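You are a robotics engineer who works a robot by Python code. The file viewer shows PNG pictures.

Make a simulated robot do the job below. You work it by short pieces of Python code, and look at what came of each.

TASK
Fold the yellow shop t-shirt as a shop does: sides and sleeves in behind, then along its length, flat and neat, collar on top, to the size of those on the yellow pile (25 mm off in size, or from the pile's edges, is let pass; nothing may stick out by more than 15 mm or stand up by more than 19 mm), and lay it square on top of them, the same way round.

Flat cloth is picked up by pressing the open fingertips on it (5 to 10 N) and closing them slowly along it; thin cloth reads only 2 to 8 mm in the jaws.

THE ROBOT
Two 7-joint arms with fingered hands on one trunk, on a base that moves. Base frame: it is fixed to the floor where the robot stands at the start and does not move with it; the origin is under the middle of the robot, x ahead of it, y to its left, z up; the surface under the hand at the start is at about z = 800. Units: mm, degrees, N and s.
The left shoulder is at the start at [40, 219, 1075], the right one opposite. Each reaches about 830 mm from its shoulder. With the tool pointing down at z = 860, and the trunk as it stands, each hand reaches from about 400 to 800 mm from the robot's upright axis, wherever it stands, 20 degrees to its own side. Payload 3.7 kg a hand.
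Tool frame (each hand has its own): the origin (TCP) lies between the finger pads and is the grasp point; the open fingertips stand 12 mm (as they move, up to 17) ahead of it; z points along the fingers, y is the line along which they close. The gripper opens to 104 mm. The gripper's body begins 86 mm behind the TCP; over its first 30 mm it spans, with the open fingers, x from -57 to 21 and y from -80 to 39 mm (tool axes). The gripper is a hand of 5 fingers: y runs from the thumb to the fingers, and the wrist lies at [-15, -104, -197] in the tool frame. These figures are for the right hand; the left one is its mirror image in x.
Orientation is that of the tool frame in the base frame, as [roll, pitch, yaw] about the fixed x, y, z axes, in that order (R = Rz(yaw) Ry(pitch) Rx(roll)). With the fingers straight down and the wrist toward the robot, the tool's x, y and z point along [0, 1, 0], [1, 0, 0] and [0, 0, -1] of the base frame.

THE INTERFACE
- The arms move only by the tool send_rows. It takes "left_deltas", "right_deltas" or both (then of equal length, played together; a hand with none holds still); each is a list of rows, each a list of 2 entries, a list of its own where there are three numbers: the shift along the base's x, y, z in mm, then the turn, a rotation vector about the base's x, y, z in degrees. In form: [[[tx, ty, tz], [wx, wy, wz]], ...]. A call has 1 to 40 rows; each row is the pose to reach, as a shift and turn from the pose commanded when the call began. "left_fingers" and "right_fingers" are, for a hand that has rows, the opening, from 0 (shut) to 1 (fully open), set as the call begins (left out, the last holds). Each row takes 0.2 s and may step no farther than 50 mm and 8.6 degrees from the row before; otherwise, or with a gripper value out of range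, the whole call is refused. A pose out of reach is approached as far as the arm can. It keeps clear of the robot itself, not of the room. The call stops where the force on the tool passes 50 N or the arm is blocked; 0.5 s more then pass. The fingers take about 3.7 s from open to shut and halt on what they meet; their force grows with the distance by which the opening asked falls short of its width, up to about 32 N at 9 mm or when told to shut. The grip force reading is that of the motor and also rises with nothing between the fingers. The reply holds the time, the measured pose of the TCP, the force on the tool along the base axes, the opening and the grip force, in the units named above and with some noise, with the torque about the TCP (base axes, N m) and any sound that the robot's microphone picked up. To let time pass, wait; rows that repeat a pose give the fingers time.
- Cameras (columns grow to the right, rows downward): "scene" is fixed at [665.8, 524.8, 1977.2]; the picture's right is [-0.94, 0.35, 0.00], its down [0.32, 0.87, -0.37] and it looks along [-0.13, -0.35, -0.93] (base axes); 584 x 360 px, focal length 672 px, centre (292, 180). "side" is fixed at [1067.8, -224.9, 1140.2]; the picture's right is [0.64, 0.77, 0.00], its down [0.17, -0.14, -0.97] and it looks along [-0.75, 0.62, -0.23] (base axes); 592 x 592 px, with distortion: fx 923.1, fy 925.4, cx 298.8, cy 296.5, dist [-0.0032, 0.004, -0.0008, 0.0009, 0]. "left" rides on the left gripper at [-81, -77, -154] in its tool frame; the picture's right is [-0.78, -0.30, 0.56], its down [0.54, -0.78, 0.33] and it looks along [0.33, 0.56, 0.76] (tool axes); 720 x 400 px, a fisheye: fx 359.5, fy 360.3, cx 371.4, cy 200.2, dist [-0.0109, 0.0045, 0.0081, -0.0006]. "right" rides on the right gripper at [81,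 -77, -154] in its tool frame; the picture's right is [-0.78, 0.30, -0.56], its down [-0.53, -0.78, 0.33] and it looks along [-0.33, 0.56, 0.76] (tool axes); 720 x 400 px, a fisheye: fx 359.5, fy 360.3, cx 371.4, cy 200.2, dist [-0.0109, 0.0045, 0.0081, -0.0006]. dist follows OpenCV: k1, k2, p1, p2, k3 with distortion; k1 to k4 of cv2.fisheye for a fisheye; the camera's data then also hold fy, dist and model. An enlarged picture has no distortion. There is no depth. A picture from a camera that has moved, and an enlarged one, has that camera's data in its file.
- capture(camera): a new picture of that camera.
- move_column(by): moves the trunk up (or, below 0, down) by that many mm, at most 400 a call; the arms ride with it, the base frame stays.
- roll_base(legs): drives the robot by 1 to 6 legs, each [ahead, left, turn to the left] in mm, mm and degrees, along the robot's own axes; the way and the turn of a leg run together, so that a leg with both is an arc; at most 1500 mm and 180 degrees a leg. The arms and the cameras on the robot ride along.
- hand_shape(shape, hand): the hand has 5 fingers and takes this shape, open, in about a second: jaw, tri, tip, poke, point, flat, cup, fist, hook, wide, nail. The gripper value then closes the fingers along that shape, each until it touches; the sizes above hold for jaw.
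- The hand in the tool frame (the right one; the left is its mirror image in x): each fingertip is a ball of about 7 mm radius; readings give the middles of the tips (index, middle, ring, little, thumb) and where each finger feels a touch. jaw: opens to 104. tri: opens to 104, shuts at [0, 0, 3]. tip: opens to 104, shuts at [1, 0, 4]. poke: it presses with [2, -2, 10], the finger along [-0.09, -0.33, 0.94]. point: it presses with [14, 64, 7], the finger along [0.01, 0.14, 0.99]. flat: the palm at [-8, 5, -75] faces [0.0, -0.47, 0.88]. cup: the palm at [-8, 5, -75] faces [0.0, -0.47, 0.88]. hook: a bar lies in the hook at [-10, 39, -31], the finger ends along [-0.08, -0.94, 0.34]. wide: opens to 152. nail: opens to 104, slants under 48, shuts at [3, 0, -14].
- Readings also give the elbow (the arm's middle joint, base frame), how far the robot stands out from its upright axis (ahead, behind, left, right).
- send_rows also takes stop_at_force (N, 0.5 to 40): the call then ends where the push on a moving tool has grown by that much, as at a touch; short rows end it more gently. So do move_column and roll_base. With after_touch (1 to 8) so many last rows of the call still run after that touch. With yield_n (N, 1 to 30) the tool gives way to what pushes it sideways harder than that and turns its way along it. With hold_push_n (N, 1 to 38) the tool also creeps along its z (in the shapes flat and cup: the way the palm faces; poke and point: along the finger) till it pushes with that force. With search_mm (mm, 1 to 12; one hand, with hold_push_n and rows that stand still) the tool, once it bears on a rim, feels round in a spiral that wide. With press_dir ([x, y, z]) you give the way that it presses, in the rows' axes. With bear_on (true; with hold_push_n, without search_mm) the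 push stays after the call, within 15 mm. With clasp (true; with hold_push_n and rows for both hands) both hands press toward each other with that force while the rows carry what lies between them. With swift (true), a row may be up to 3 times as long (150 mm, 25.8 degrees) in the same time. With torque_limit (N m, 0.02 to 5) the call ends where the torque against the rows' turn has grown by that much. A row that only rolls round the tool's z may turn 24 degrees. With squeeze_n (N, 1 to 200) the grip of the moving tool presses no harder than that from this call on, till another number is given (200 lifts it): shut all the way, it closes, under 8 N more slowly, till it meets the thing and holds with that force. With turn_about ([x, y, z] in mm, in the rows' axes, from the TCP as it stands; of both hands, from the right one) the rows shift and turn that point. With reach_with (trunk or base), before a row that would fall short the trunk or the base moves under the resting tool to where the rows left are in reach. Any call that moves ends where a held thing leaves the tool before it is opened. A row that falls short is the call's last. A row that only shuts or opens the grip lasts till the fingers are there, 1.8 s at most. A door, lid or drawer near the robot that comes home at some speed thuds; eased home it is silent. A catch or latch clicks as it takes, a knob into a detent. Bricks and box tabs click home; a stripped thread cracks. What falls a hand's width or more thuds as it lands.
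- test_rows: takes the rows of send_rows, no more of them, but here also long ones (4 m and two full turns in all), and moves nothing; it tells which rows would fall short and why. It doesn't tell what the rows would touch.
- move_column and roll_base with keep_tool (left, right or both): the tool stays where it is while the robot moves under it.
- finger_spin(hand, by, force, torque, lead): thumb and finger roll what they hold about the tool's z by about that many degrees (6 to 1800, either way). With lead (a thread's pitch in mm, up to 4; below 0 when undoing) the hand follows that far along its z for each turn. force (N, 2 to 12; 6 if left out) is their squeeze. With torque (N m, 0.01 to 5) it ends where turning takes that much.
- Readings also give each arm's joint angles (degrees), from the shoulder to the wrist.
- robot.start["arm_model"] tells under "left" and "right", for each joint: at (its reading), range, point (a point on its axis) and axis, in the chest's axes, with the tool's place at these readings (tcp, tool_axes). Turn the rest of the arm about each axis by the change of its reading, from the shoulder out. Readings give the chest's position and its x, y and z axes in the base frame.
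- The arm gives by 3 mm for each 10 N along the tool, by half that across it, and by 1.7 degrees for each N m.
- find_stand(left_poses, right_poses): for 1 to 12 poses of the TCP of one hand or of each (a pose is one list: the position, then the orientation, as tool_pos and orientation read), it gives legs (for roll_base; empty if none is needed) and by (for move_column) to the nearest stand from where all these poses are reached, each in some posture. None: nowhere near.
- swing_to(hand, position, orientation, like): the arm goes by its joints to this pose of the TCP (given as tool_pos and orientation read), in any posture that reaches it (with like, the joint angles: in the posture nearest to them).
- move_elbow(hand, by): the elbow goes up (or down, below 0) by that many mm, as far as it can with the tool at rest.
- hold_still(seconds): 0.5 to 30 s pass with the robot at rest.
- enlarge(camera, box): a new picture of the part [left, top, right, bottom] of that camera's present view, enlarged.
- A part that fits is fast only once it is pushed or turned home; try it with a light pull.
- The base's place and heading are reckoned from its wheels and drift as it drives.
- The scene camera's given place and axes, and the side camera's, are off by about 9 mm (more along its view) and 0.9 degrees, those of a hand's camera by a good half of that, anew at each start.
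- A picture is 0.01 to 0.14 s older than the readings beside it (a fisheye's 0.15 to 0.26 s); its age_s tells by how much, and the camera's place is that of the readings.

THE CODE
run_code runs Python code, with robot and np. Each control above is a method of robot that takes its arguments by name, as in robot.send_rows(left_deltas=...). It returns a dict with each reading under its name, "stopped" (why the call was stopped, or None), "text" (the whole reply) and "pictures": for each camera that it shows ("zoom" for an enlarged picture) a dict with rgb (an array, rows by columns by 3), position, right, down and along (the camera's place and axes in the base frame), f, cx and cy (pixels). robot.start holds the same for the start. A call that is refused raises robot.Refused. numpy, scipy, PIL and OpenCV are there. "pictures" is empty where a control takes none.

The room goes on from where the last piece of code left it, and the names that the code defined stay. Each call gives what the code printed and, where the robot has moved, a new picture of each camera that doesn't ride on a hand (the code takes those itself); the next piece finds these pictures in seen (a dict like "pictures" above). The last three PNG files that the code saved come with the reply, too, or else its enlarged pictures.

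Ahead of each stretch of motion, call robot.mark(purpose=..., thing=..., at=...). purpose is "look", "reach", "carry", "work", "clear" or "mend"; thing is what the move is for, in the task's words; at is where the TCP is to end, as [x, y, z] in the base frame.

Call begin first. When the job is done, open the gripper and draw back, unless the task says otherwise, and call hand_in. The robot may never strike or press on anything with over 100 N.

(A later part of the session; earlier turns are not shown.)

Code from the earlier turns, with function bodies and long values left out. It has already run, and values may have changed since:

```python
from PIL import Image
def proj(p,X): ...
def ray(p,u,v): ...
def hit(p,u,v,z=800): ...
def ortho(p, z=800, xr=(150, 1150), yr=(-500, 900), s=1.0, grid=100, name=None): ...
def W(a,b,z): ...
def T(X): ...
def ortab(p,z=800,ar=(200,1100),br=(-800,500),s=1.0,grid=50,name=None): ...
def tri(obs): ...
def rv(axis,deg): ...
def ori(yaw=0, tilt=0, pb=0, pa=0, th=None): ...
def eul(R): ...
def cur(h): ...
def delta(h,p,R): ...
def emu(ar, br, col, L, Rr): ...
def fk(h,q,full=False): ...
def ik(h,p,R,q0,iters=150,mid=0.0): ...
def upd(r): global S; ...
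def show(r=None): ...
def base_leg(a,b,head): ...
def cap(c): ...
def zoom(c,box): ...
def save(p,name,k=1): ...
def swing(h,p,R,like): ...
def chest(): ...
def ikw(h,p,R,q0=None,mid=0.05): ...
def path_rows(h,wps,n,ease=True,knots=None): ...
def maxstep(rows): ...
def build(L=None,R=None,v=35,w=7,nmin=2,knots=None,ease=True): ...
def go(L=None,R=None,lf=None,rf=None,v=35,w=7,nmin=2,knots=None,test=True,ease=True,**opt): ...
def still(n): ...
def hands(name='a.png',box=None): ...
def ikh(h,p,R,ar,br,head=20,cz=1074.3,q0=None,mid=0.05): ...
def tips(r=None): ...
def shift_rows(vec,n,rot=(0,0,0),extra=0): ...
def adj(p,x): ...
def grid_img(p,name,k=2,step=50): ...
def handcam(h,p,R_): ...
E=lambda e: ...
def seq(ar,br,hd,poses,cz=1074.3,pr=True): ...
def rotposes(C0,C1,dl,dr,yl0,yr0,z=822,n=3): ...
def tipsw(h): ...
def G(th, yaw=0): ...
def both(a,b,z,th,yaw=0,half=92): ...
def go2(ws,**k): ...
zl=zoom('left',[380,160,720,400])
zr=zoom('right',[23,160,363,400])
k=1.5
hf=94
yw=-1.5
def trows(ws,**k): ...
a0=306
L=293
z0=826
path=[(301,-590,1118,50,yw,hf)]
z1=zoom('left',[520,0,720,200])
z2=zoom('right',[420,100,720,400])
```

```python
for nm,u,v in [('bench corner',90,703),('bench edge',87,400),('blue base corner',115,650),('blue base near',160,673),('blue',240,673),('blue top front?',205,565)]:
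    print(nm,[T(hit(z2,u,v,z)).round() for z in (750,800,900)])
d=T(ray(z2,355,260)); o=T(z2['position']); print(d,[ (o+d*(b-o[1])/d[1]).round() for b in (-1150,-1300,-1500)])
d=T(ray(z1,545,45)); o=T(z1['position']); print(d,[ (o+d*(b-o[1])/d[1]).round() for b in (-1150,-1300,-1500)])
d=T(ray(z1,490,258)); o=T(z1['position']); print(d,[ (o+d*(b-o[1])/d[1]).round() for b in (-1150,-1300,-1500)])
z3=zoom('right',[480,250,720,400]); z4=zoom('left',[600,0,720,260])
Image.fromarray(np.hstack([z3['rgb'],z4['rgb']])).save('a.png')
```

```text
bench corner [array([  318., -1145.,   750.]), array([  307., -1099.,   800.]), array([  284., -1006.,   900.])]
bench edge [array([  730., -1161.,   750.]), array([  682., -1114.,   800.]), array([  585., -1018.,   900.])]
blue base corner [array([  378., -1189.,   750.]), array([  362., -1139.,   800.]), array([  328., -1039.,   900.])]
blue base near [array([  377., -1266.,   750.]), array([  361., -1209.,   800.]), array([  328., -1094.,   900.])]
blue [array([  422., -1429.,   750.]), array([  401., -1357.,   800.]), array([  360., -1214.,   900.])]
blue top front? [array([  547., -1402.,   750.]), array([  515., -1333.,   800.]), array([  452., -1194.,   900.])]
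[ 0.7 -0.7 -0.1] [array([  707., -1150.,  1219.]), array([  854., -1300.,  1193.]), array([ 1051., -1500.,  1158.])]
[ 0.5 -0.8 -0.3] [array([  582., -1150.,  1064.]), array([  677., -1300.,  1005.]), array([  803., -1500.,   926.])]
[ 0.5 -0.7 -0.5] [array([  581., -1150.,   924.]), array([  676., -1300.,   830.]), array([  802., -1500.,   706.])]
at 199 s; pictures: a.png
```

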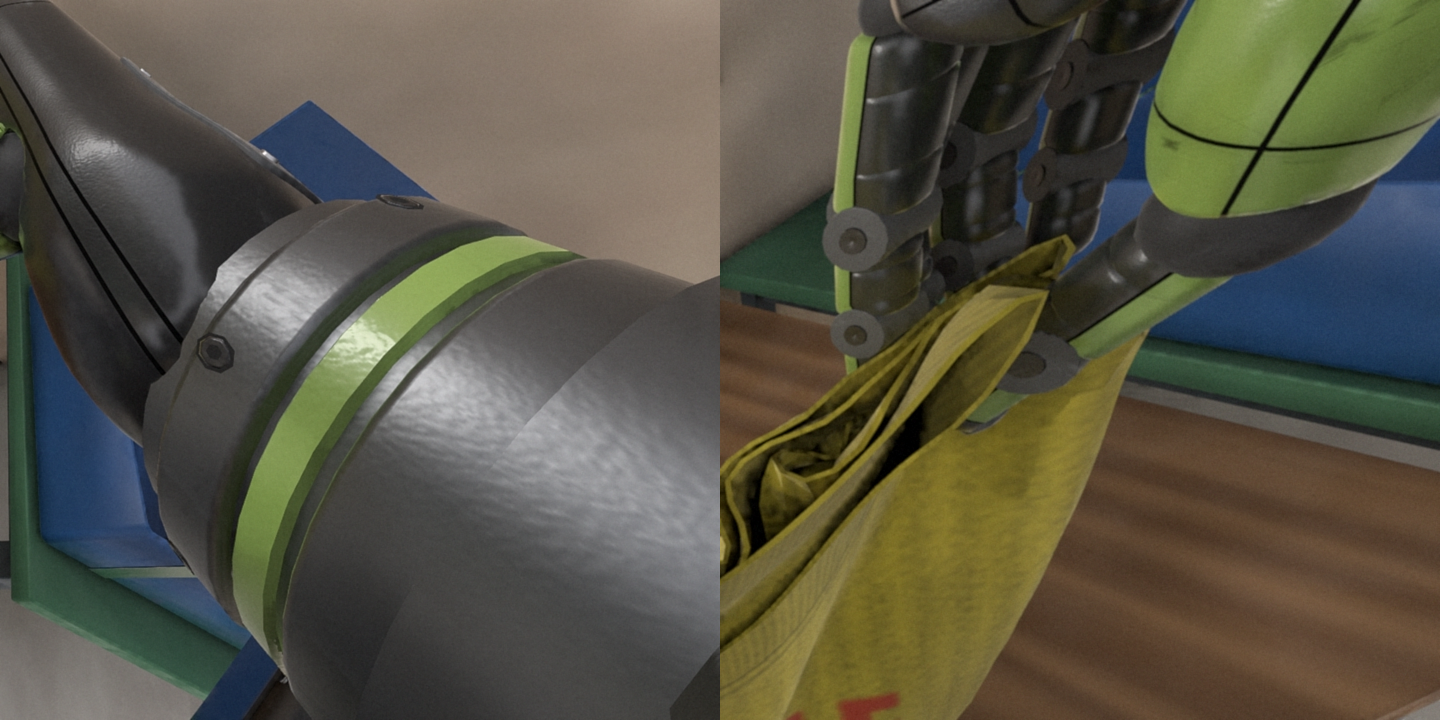

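```python
z5=zoom('right',[420,340,720,400]); z6=zoom('left',[660,60,720,400])
Image.fromarray(np.hstack([z5['rgb'],z6['rgb']])).save('a.png')
for u,v in [(248,640),(192,718)]:
    print([T(hit(z3,u,v,z)).round() for z in (800,900,1000,1100)],[proj(z6,hit(z3,u,v,z)).round() for z in (800,900,1000,1100)])
```

```text
[array([  363., -1447.,   800.]), array([  330., -1286.,   900.]), array([  296., -1125.,  1000.]), array([ 262., -964., 1100.])] [array([1116., -106.]), array([1156., -128.]), array([1225., -165.]), array([1368., -241.])]
[array([  282., -1322.,   800.]), array([  264., -1185.,   900.]), array([  247., -1049.,  1000.]), array([ 229., -912., 1100.])] [array([1224.,   10.]), array([1274.,  -15.]), array([1358.,  -56.]), array([1535., -142.])]
at 199 s; pictures: a.png
```

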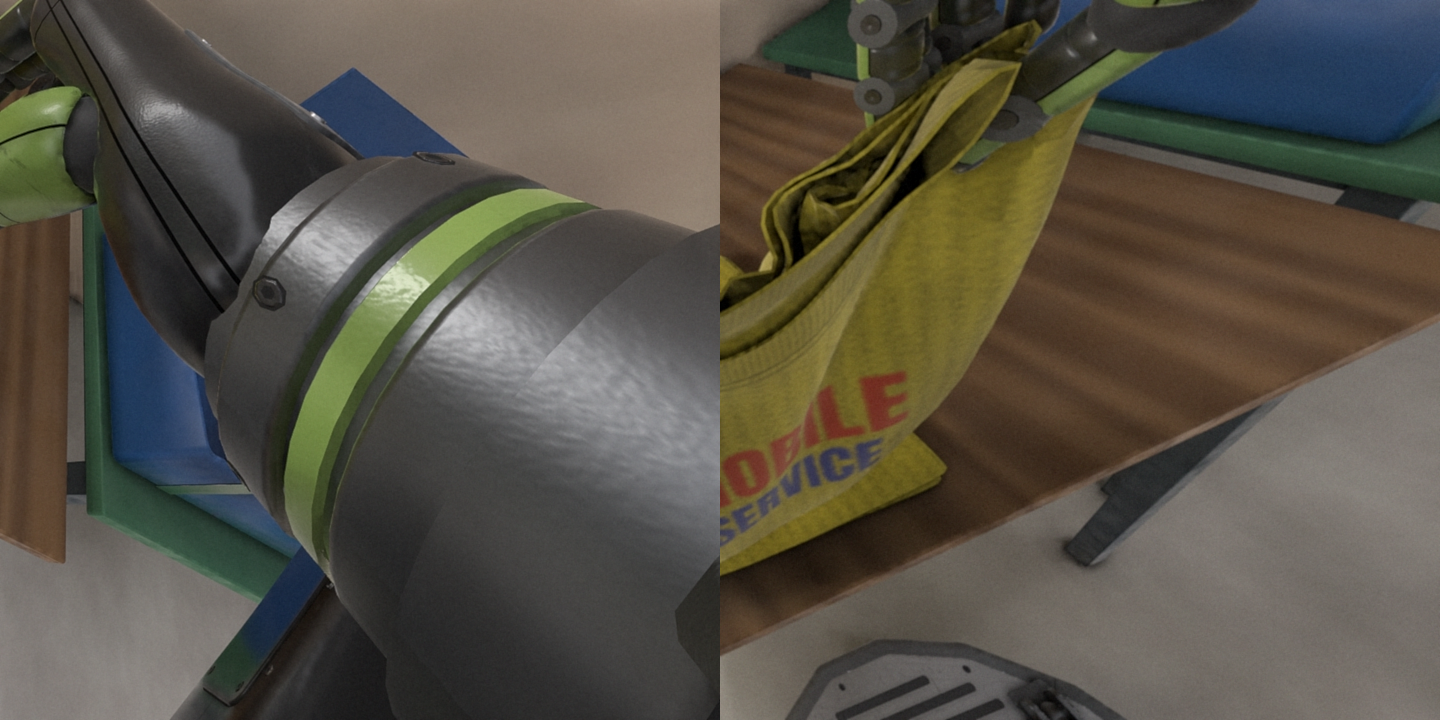

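```python
robot.mark(purpose='carry',thing='yellow shop t-shirt',at=[float(x) for x in both(302,-590,1118,53,yw,hf)[1][0]])
r=go2([(302,-590,1118,53,yw,hf)],v=16)
zl=zoom('left',[380,140,720,400]); zr=zoom('right',[23,140,363,400])
save(zl,'a.png',1.5); save(zr,'b.png',1.5)
```

```text
t 200.8 stopped None base [246.0, -532.6, 18.9] ab [  49.  -584.6] chest z 1072.7
  left abz [ 305.2 -496.7 1117.9] ori [170.5, 8.8, 101.9] F [-0.2, 0.1, -0.6] open 0.0 gf 16.0 q [129.5  43.  -59.8 140.3 105.4 -99.  100.2] elb [ 274.3 -164.8 1236. ]
  right abz [ 297.8 -684.5 1117.4] ori [170.3, -8.8, 115.0] F [0.3, 0.1, -0.1] open 0.0 gf 16.2 q [ 128.8   42.9  -58.1  141.   106.1 -100.6  101.6] elb [  258.9 -1010.5  1234.8]
at 201 s; pictures: scene, side, a.png, b.png
```

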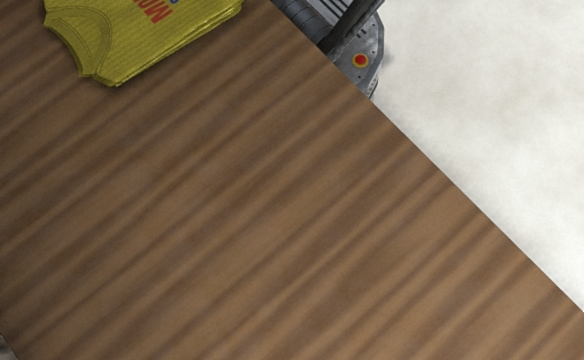

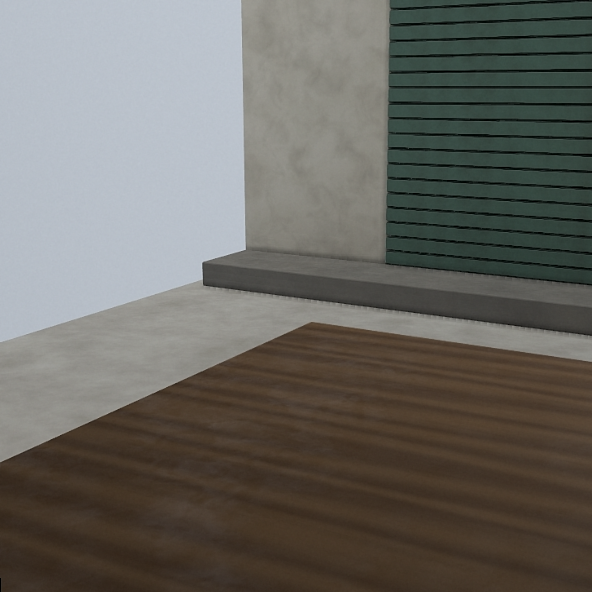

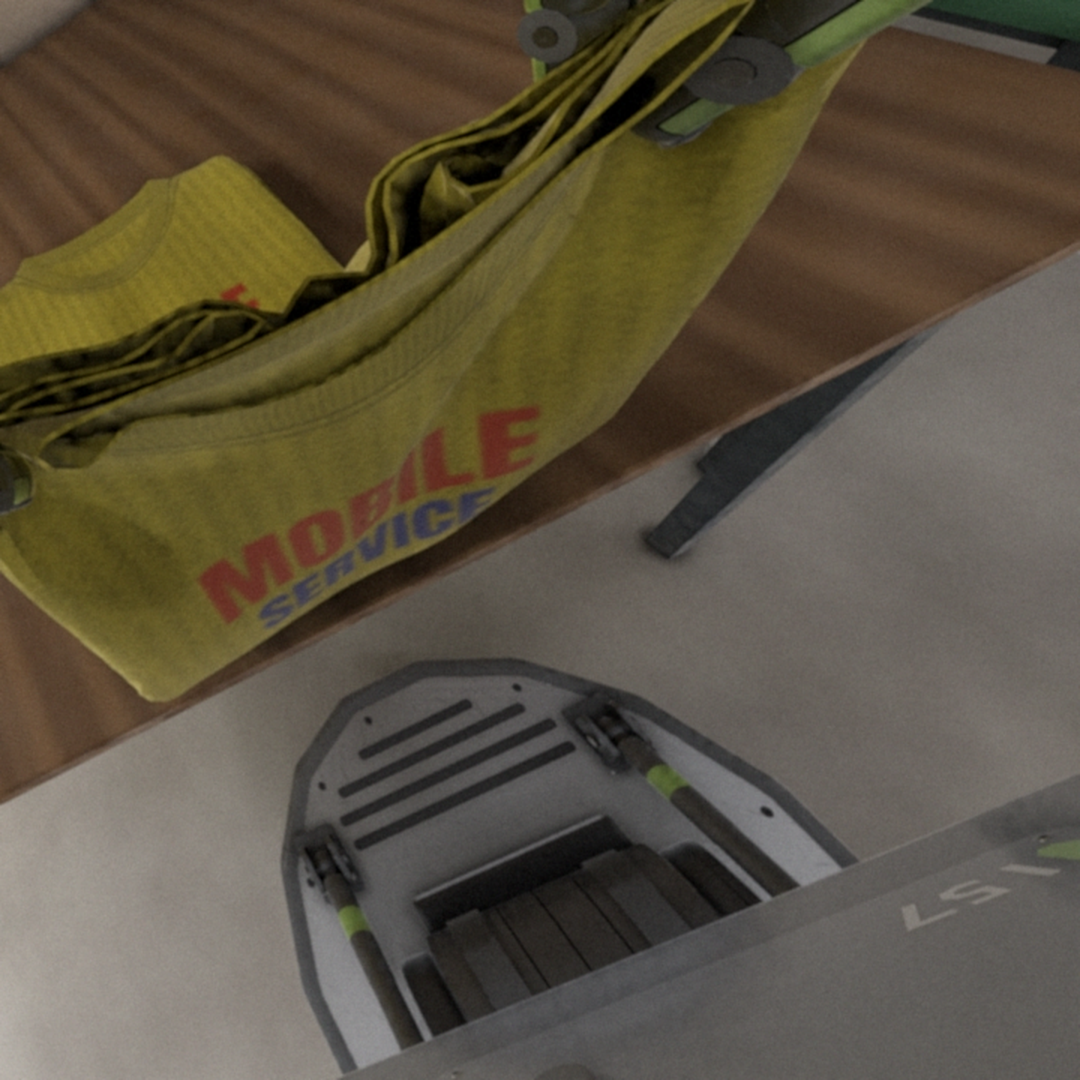

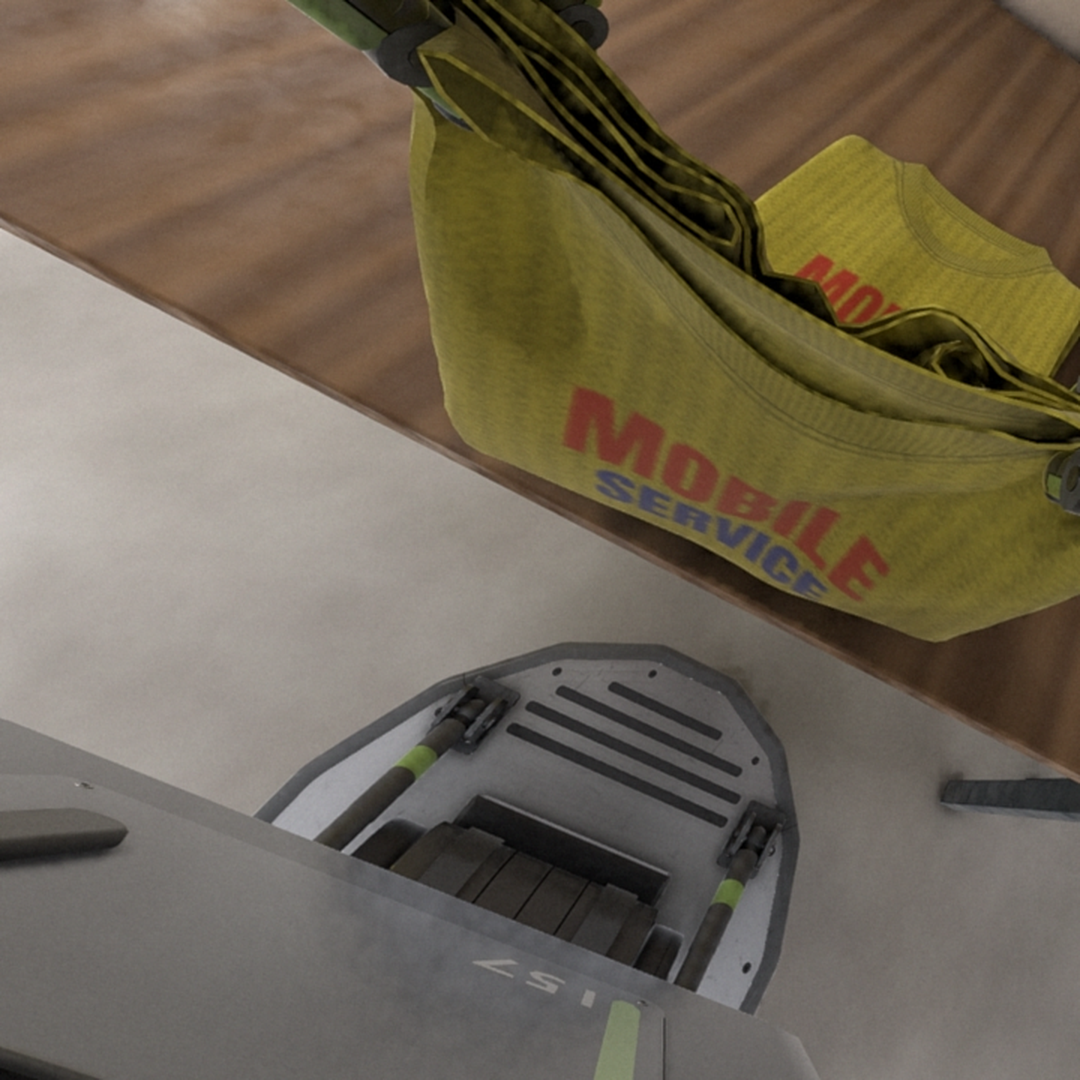

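```python
k=1.5
for nm,a_,b_ in [('R corner',(612,415),(940,640)),('L corner',(155,700),(460,440)),('M bl',(227,621),(563,445)),('E br',(537,462),(861,600)),('pile R collar',(153,180),(1043,247)),('pile L collar',(22,260),(920,165))]:
    X,e=tri([(zl,a_[0]/k,a_[1]/k),(zr,b_[0]/k,b_[1]/k)]); print(nm,T(X).round(1),np.round(e,1))
pl=cap('left'); pr=cap('right')
im=np.hstack([np.array(ortab(q,818,(220,760),(-820,-360),1.3)) for q in (pl,pr)]); Image.fromarray(im).save('c.png')
z=zoom('scene',[35,0,275,110]); save(z,'b.png',1.3)
```

```text
R corner [ 278.  -713.3  901.3] [3.5 3.5]
L corner [ 278.8 -446.4  838.7] [4.3 4.3]
M bl [ 277.7 -513.   918.9] [3.8 3.8]
E br [ 270.6 -663.9  931.1] [4.1 4.1]
pile R collar [ 673.6 -668.7  809.6] [3.7 3.7]
pile L collar [ 721.1 -510.4  773.5] [2.3 2.3]
at 201 s; pictures: c.png, b.png
```

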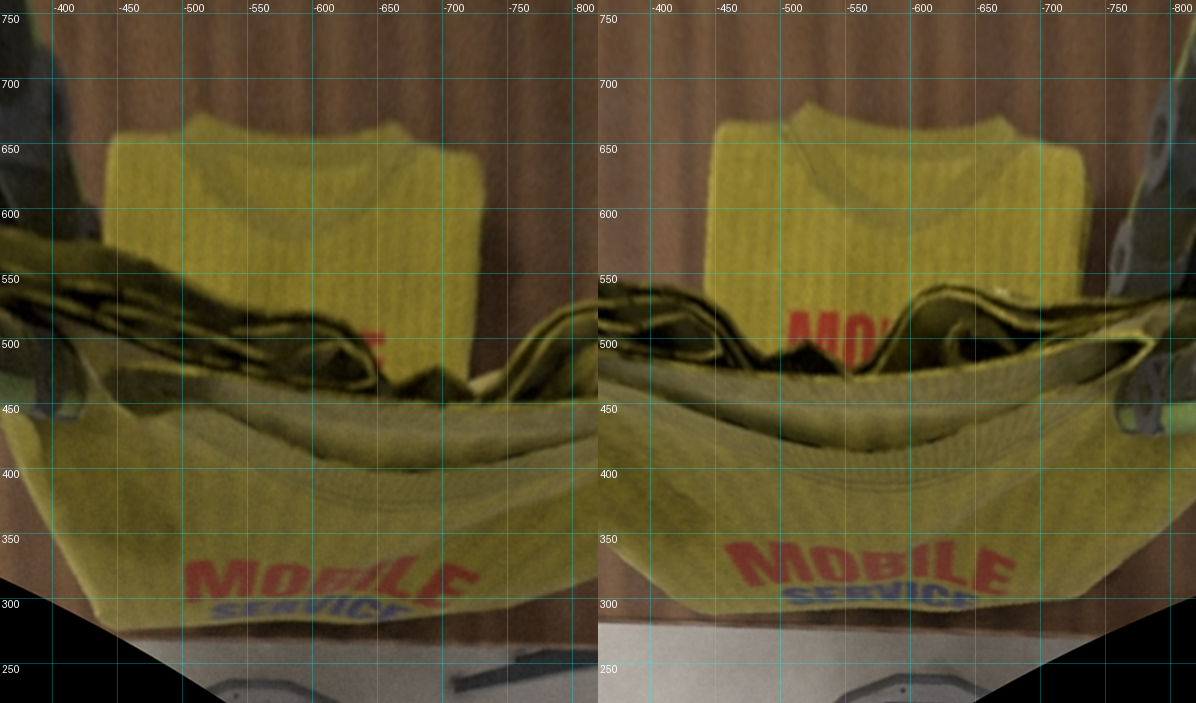

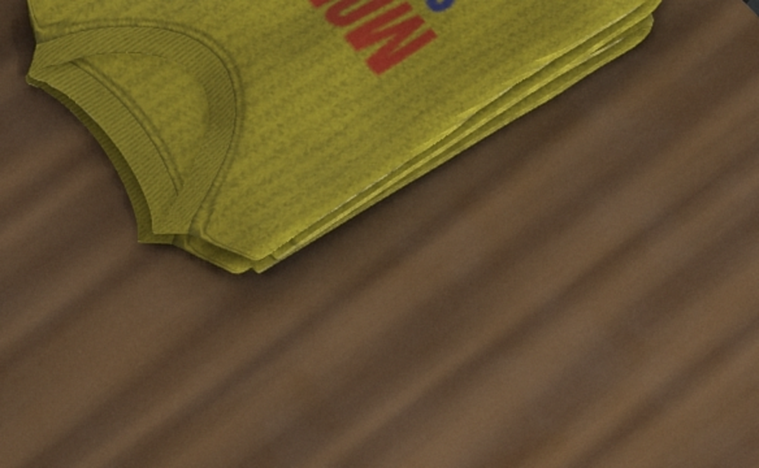

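```python
robot.mark(purpose='carry',thing='yellow shop t-shirt',at=[float(x) for x in both(592,-590,862,100,yw,hf)[1][0]])
r=go2([(332,-590,1115,54,yw,hf),(364,-590,1103,55,yw,hf),(405,-590,1075,58,yw,hf),(457,-590,1026,64,yw,hf)],v=22)
zl=zoom('left',[380,100,720,400]); zr=zoom('right',[23,100,363,400])
Image.fromarray(np.hstack([zl['rgb'],zr['rgb']])).save('a.png')
pl=cap('left'); pr=cap('right')
im=np.hstack([np.array(ortab(q,830,(220,760),(-820,-360),1.3)) for q in (pl,pr)]); Image.fromarray(im).save('c.png')
z=zoom('scene',[35,0,275,110]); save(z,'b.png',1.3)
```

```text
t 204.6 stopped None base [246.0, -532.6, 18.9] ab [  49.  -584.6] chest z 1072.8
  left abz [ 461.1 -495.3 1025.9] ori [-178.4, 9.9, 103.6] F [-0.5, 0.0, -0.4] open 0.0 gf 16.4 q [105.7  45.5 -75.9 123.9  81.5 -86.6  77.4] elb [ 318.6 -157.4 1142.1]
  right abz [ 454.2 -684.  1026.6] ori [-178.4, -10.0, 113.6] F [0.0, 0.3, -0.1] open 0.0 gf 15.5 q [104.9  44.6 -74.5 124.4  81.  -88.1  79. ] elb [  305.5 -1016.9  1139.8]
at 207 s; pictures: scene, side, a.png, c.png, b.png
```

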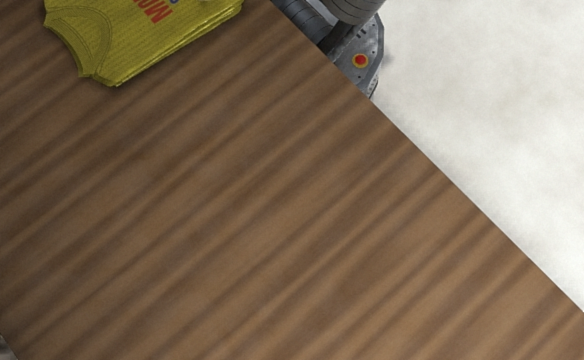

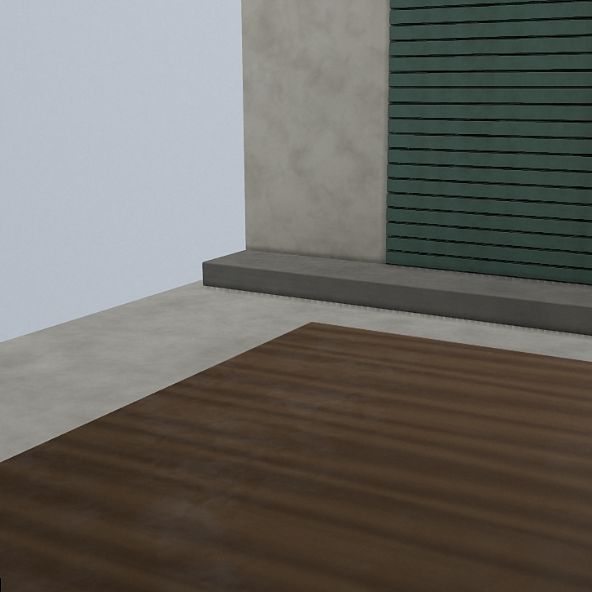

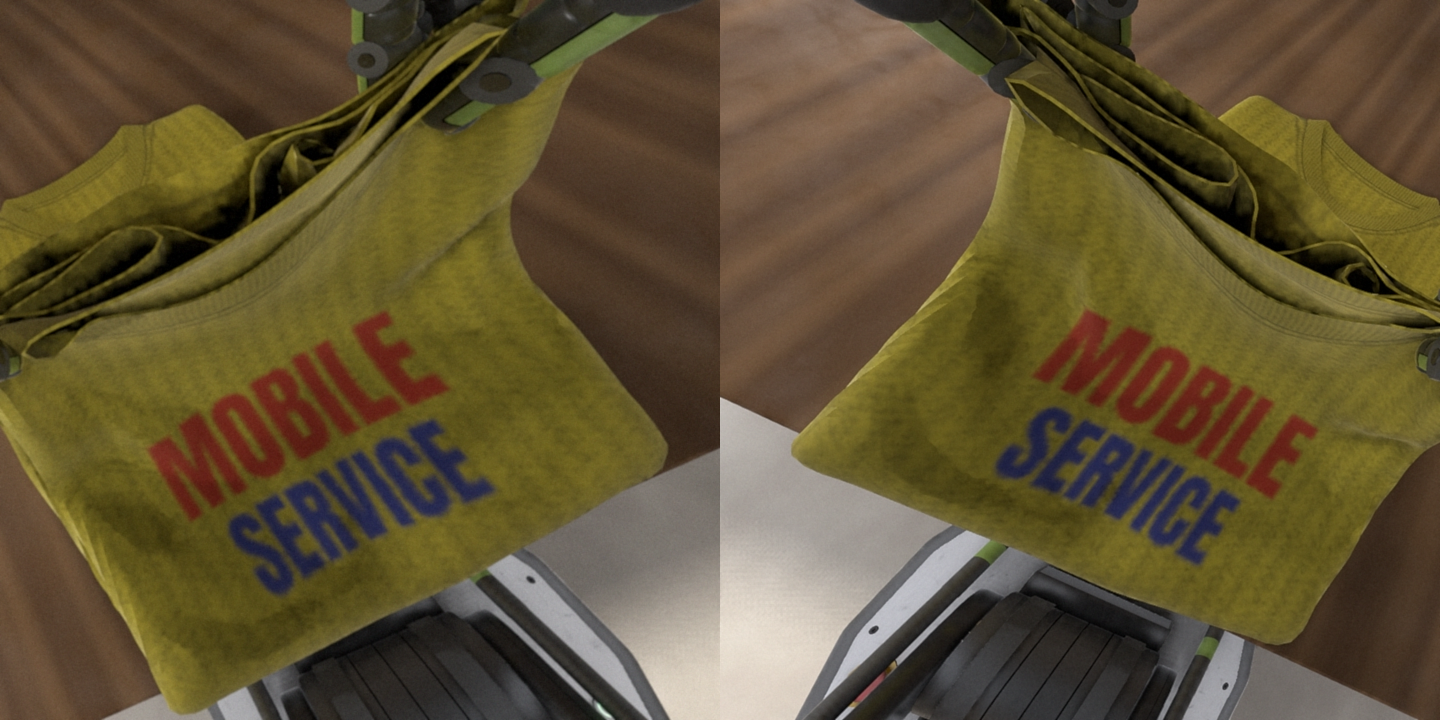

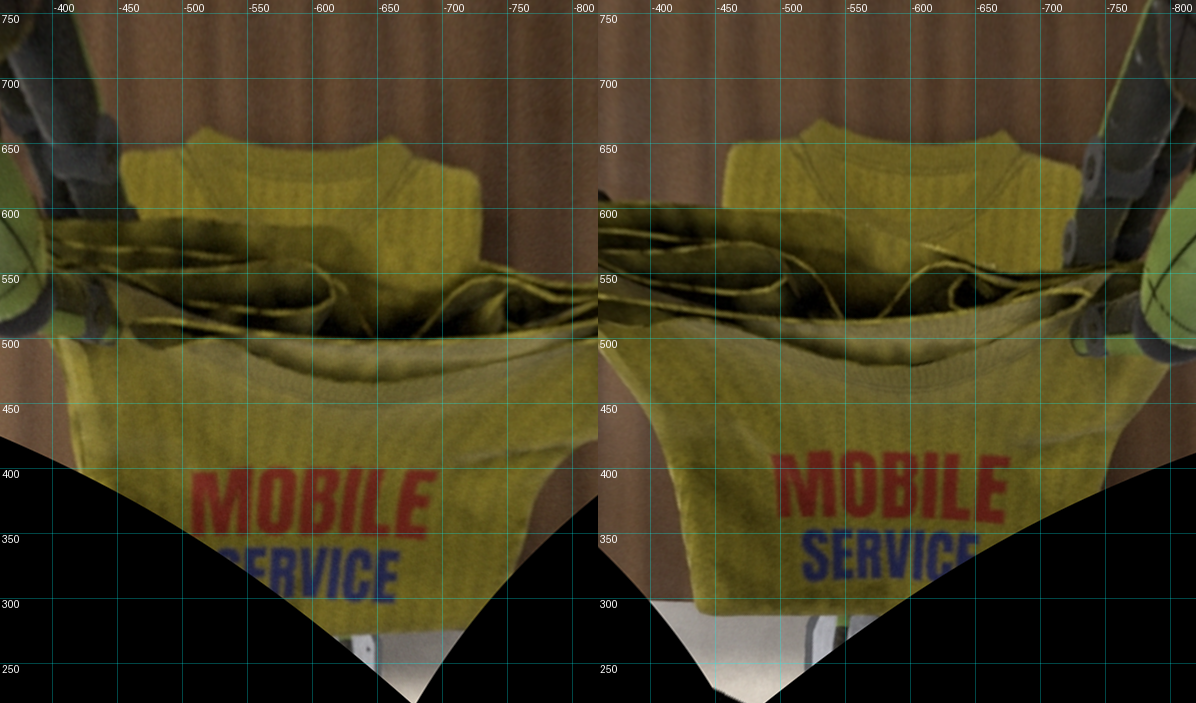

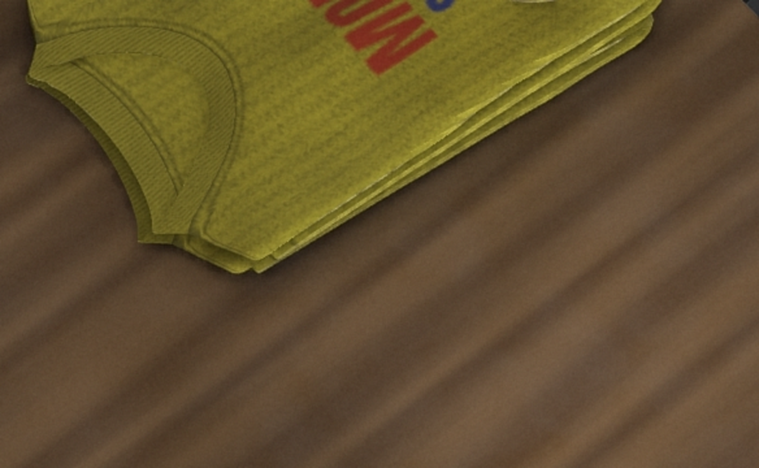

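```python
for nm,a_,b_ in [('R corner',(665,462),(1298-720,640)),('L corner',(172,712),(793-720,458)),('M tl',(147,447),(1086-720,309)),('M bl',(187,520),(1034-720,372)),('E tr',(388,311),(1317-720,430)),('E br',(449,391),(1275-720,498)),('e br',(494,490),(1203-720,565)),('e tr',(437,421),(1242-720,500)),('S b',(275,595),(1015-720,480))]:
    X,e=tri([(zl,*a_),(zr,*b_)]); print(nm,T(X).round(1),np.round(e,1))
im=np.hstack([np.array(ortab(q,835,(220,620),(-820,-360),1.5)) for q in (zl,zr)]); Image.fromarray(im).save('c.png')
print(T(zl['position']),T(zr['position']))
```

```text
R corner [ 291.8 -724.5  847.4] [8.7 8.7]
L corner [ 281.1 -441.5  834.8] [7.7 7.7]
M tl [ 399.9 -514.5  886.4] [5.6 5.6]
M bl [ 359.1 -511.2  869.5] [7.4 7.4]
E tr [ 397.9 -668.6  899.3] [4.5 4.5]
E br [ 354.9 -667.6  878. ] [6.4 6.4]
e br [ 311.8 -650.8  867. ] [6.8 6.8]
e tr [ 347.3 -650.6  882.3] [6.7 6.7]
S b [ 304.6 -529.6  825.9] [8.5 8.5]
[ 382.6 -540.  1194. ] [ 378.3 -635.9 1194.1]
at 207 s; pictures: c.png
```

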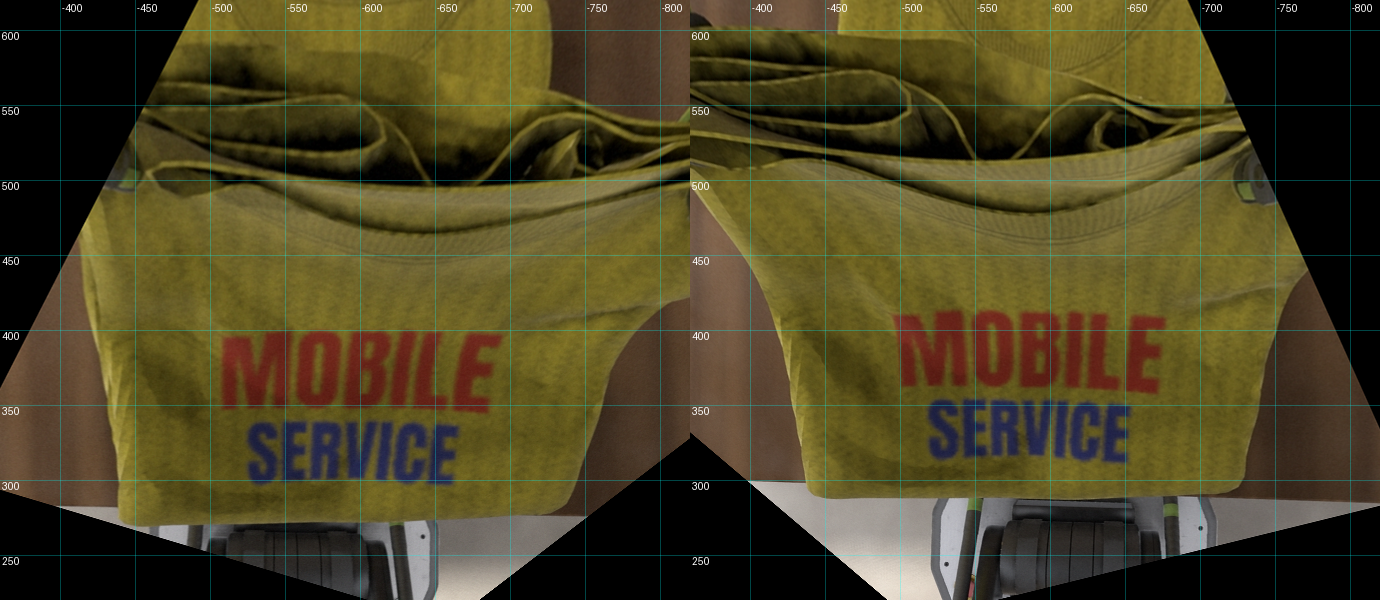

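```python
za=zoom('left',[330,230,500,400]); zb=zoom('right',[243,230,413,400])
Image.fromarray(np.hstack([za['rgb'],zb['rgb']])).save('a.png')
zc=zoom('left',[580,20,720,160]); zd=zoom('right',[23,20,163,160])
Image.fromarray(np.hstack([zc['rgb'],zd['rgb']])).save('b.png')
hands('c.png')
```

```text
at 212 s; pictures: a.png, b.png, c.png
```

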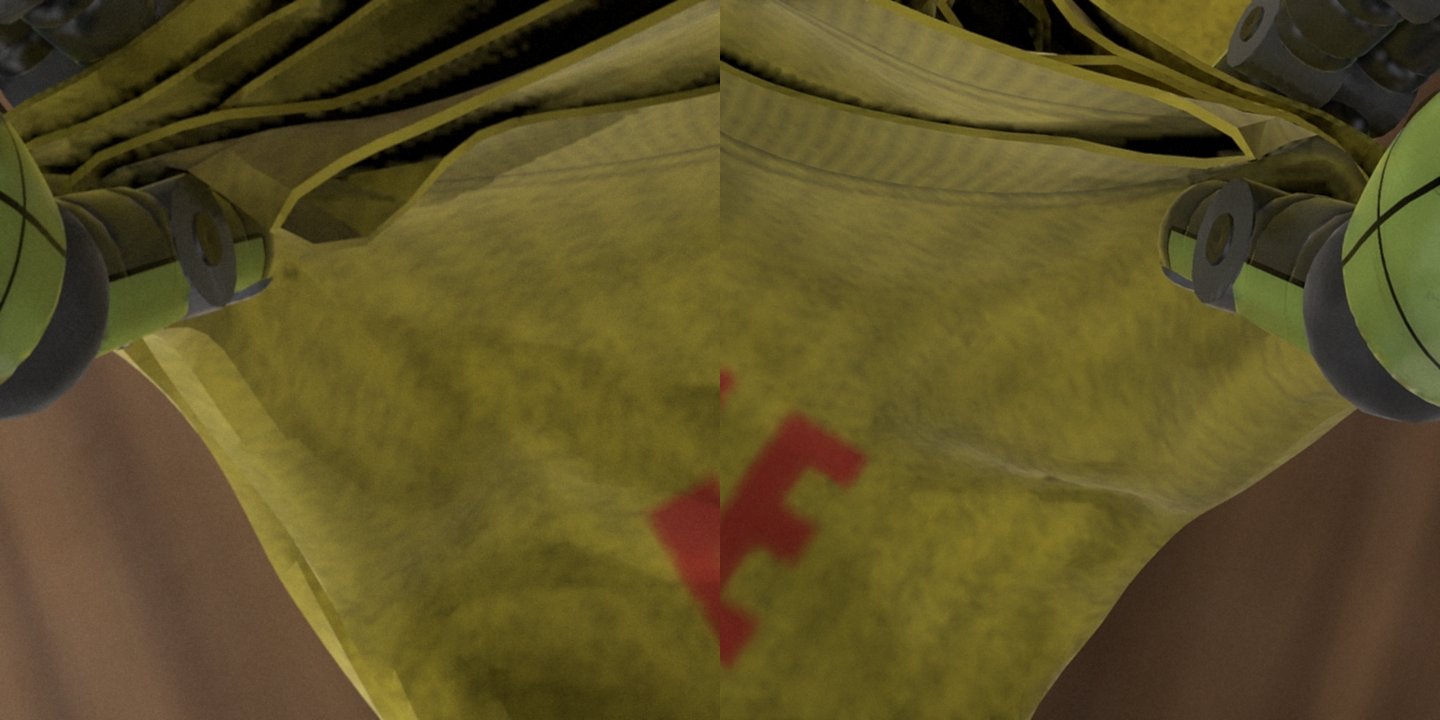

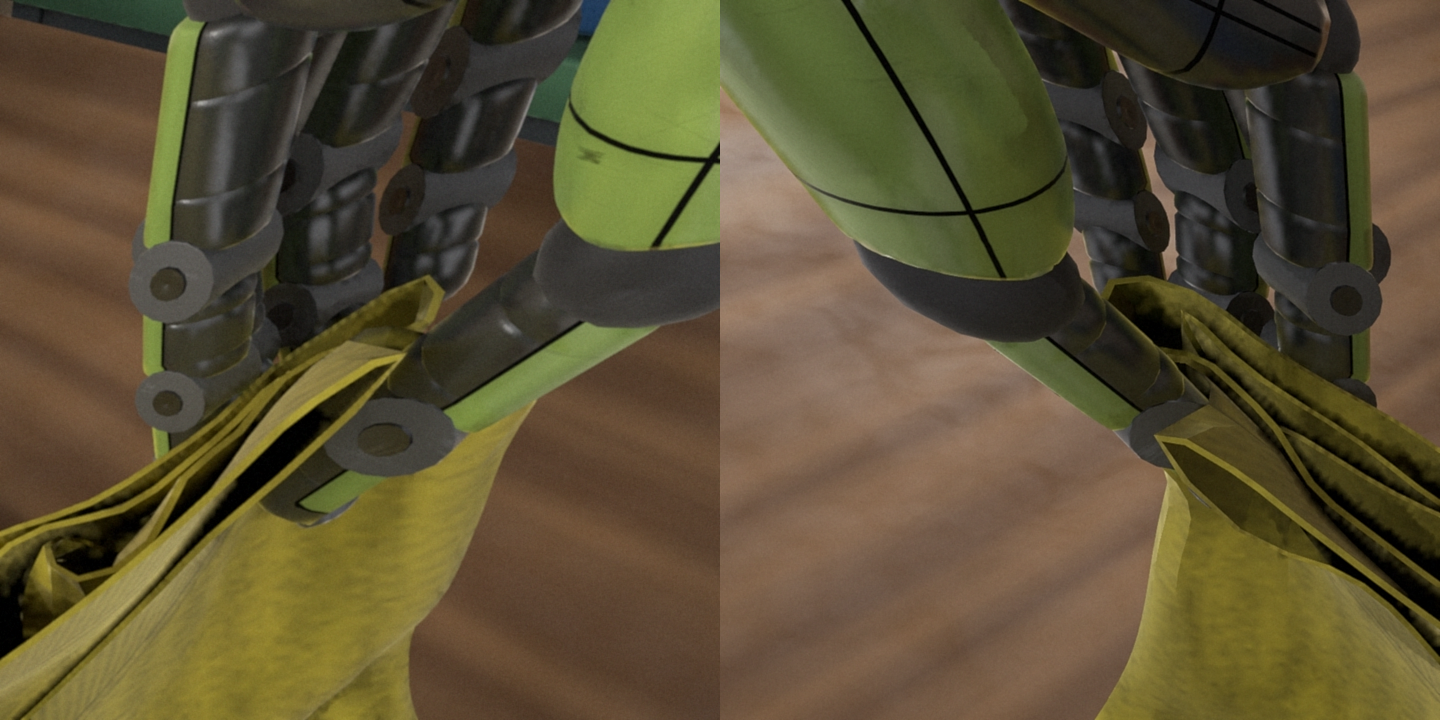

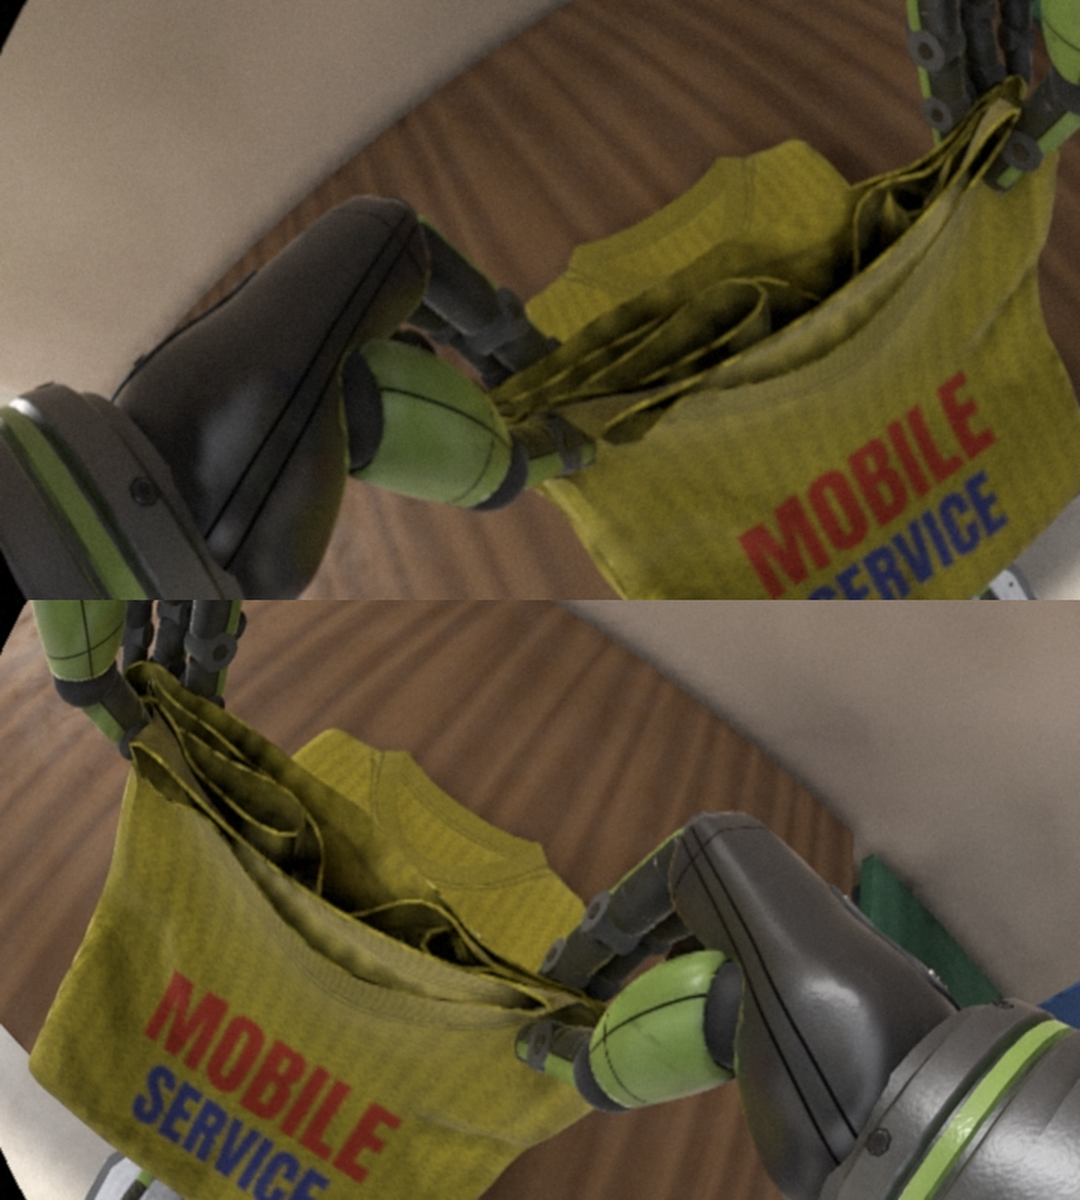

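```python
for nm,o in [('L tip',[(za,275,230),(zd,440,437)]),('R tip',[(zc,403,355),(zb,532,157)]),('R crease end',[(zc,412,632),(zb,478,515)]),('L thumb joint',[(za,207,238),(zd,440,430)]),('R thumb joint',[(zc,385,438),(zb,500,238)])]:
    X,e=tri(o); print(nm,T(X).round(1),np.round(e,1))
print(tipsw('left').round(),tipsw('right').round())
ze=zoom('left',[440,120,660,340]); zf=zoom('right',[83,120,303,340])
Image.fromarray(np.hstack([ze['rgb'],zf['rgb']])).save('a.png')
```

```text
L tip [ 439.  -504.9 1038.9] [3.2 3.2]
R tip [ 431.7 -672.6 1065.6] [1. 1.]
R crease end [ 411.4 -724.3  945.5] [4. 4.]
L thumb joint [ 446.8 -492.5 1025.8] [2.3 2.3]
R thumb joint [ 428.8 -679.1 1043.8] [1.5 1.5]
[[ 463. -503. 1023.]
 [ 466. -486. 1020.]
 [ 464. -468. 1020.]
 [ 469. -451. 1031.]
 [ 446. -494. 1021.]] [[ 458. -679. 1024.]
 [ 457. -692. 1020.]
 [ 456. -711. 1021.]
 [ 459. -728. 1031.]
 [ 439. -685. 1023.]]
at 212 s; pictures: a.png
```

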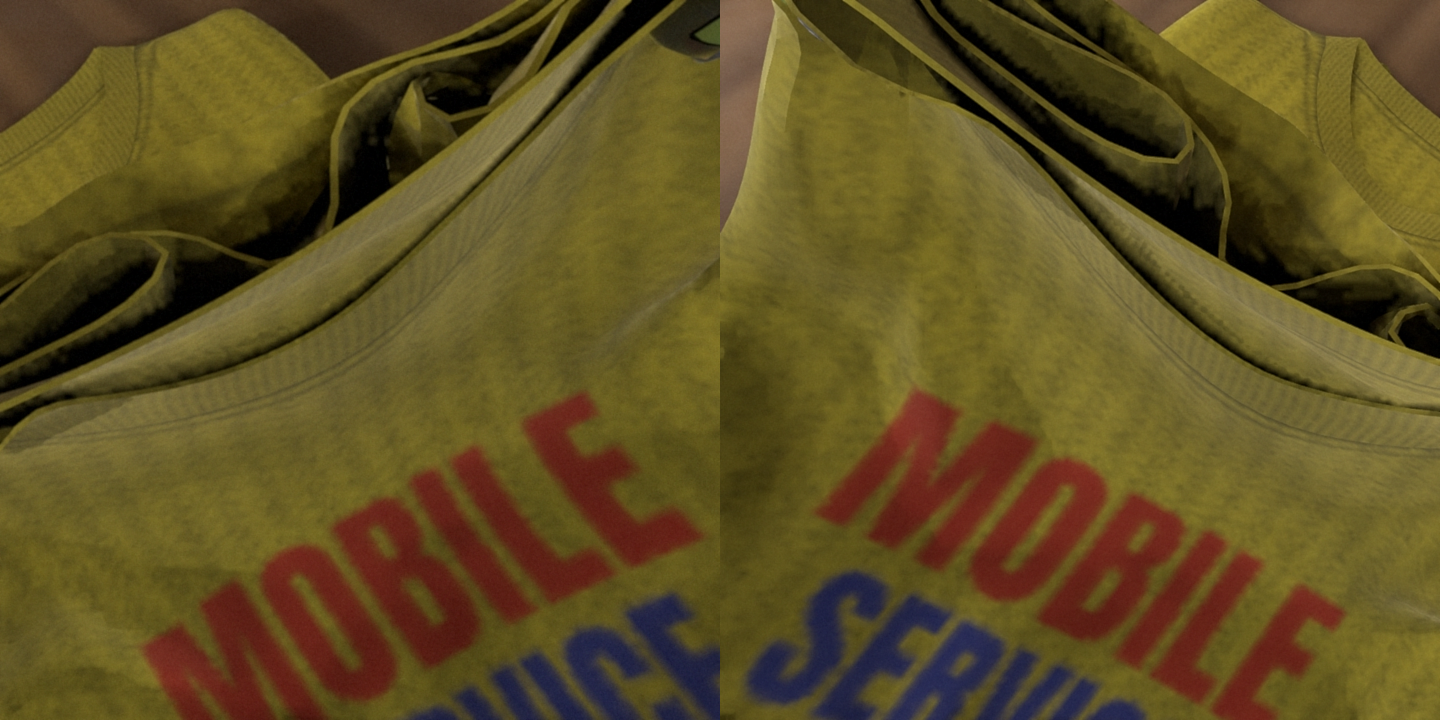

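```python
za=zoom('left',[300,396,560,400]); zb=zoom('right',[183,396,443,400])
Image.fromarray(np.hstack([za['rgb'],zb['rgb']])).save('a.png')
zc=zoom('left',[640,240,720,400]); zd=zoom('right',[0,250,120,400])
Image.fromarray(np.hstack([zc['rgb'],zd['rgb']])).save('b.png')
z=zoom('scene',[165,0,265,30]); save(z,'c.png',1.5)
```

```text
at 212 s; pictures: a.png, b.png, c.png
```

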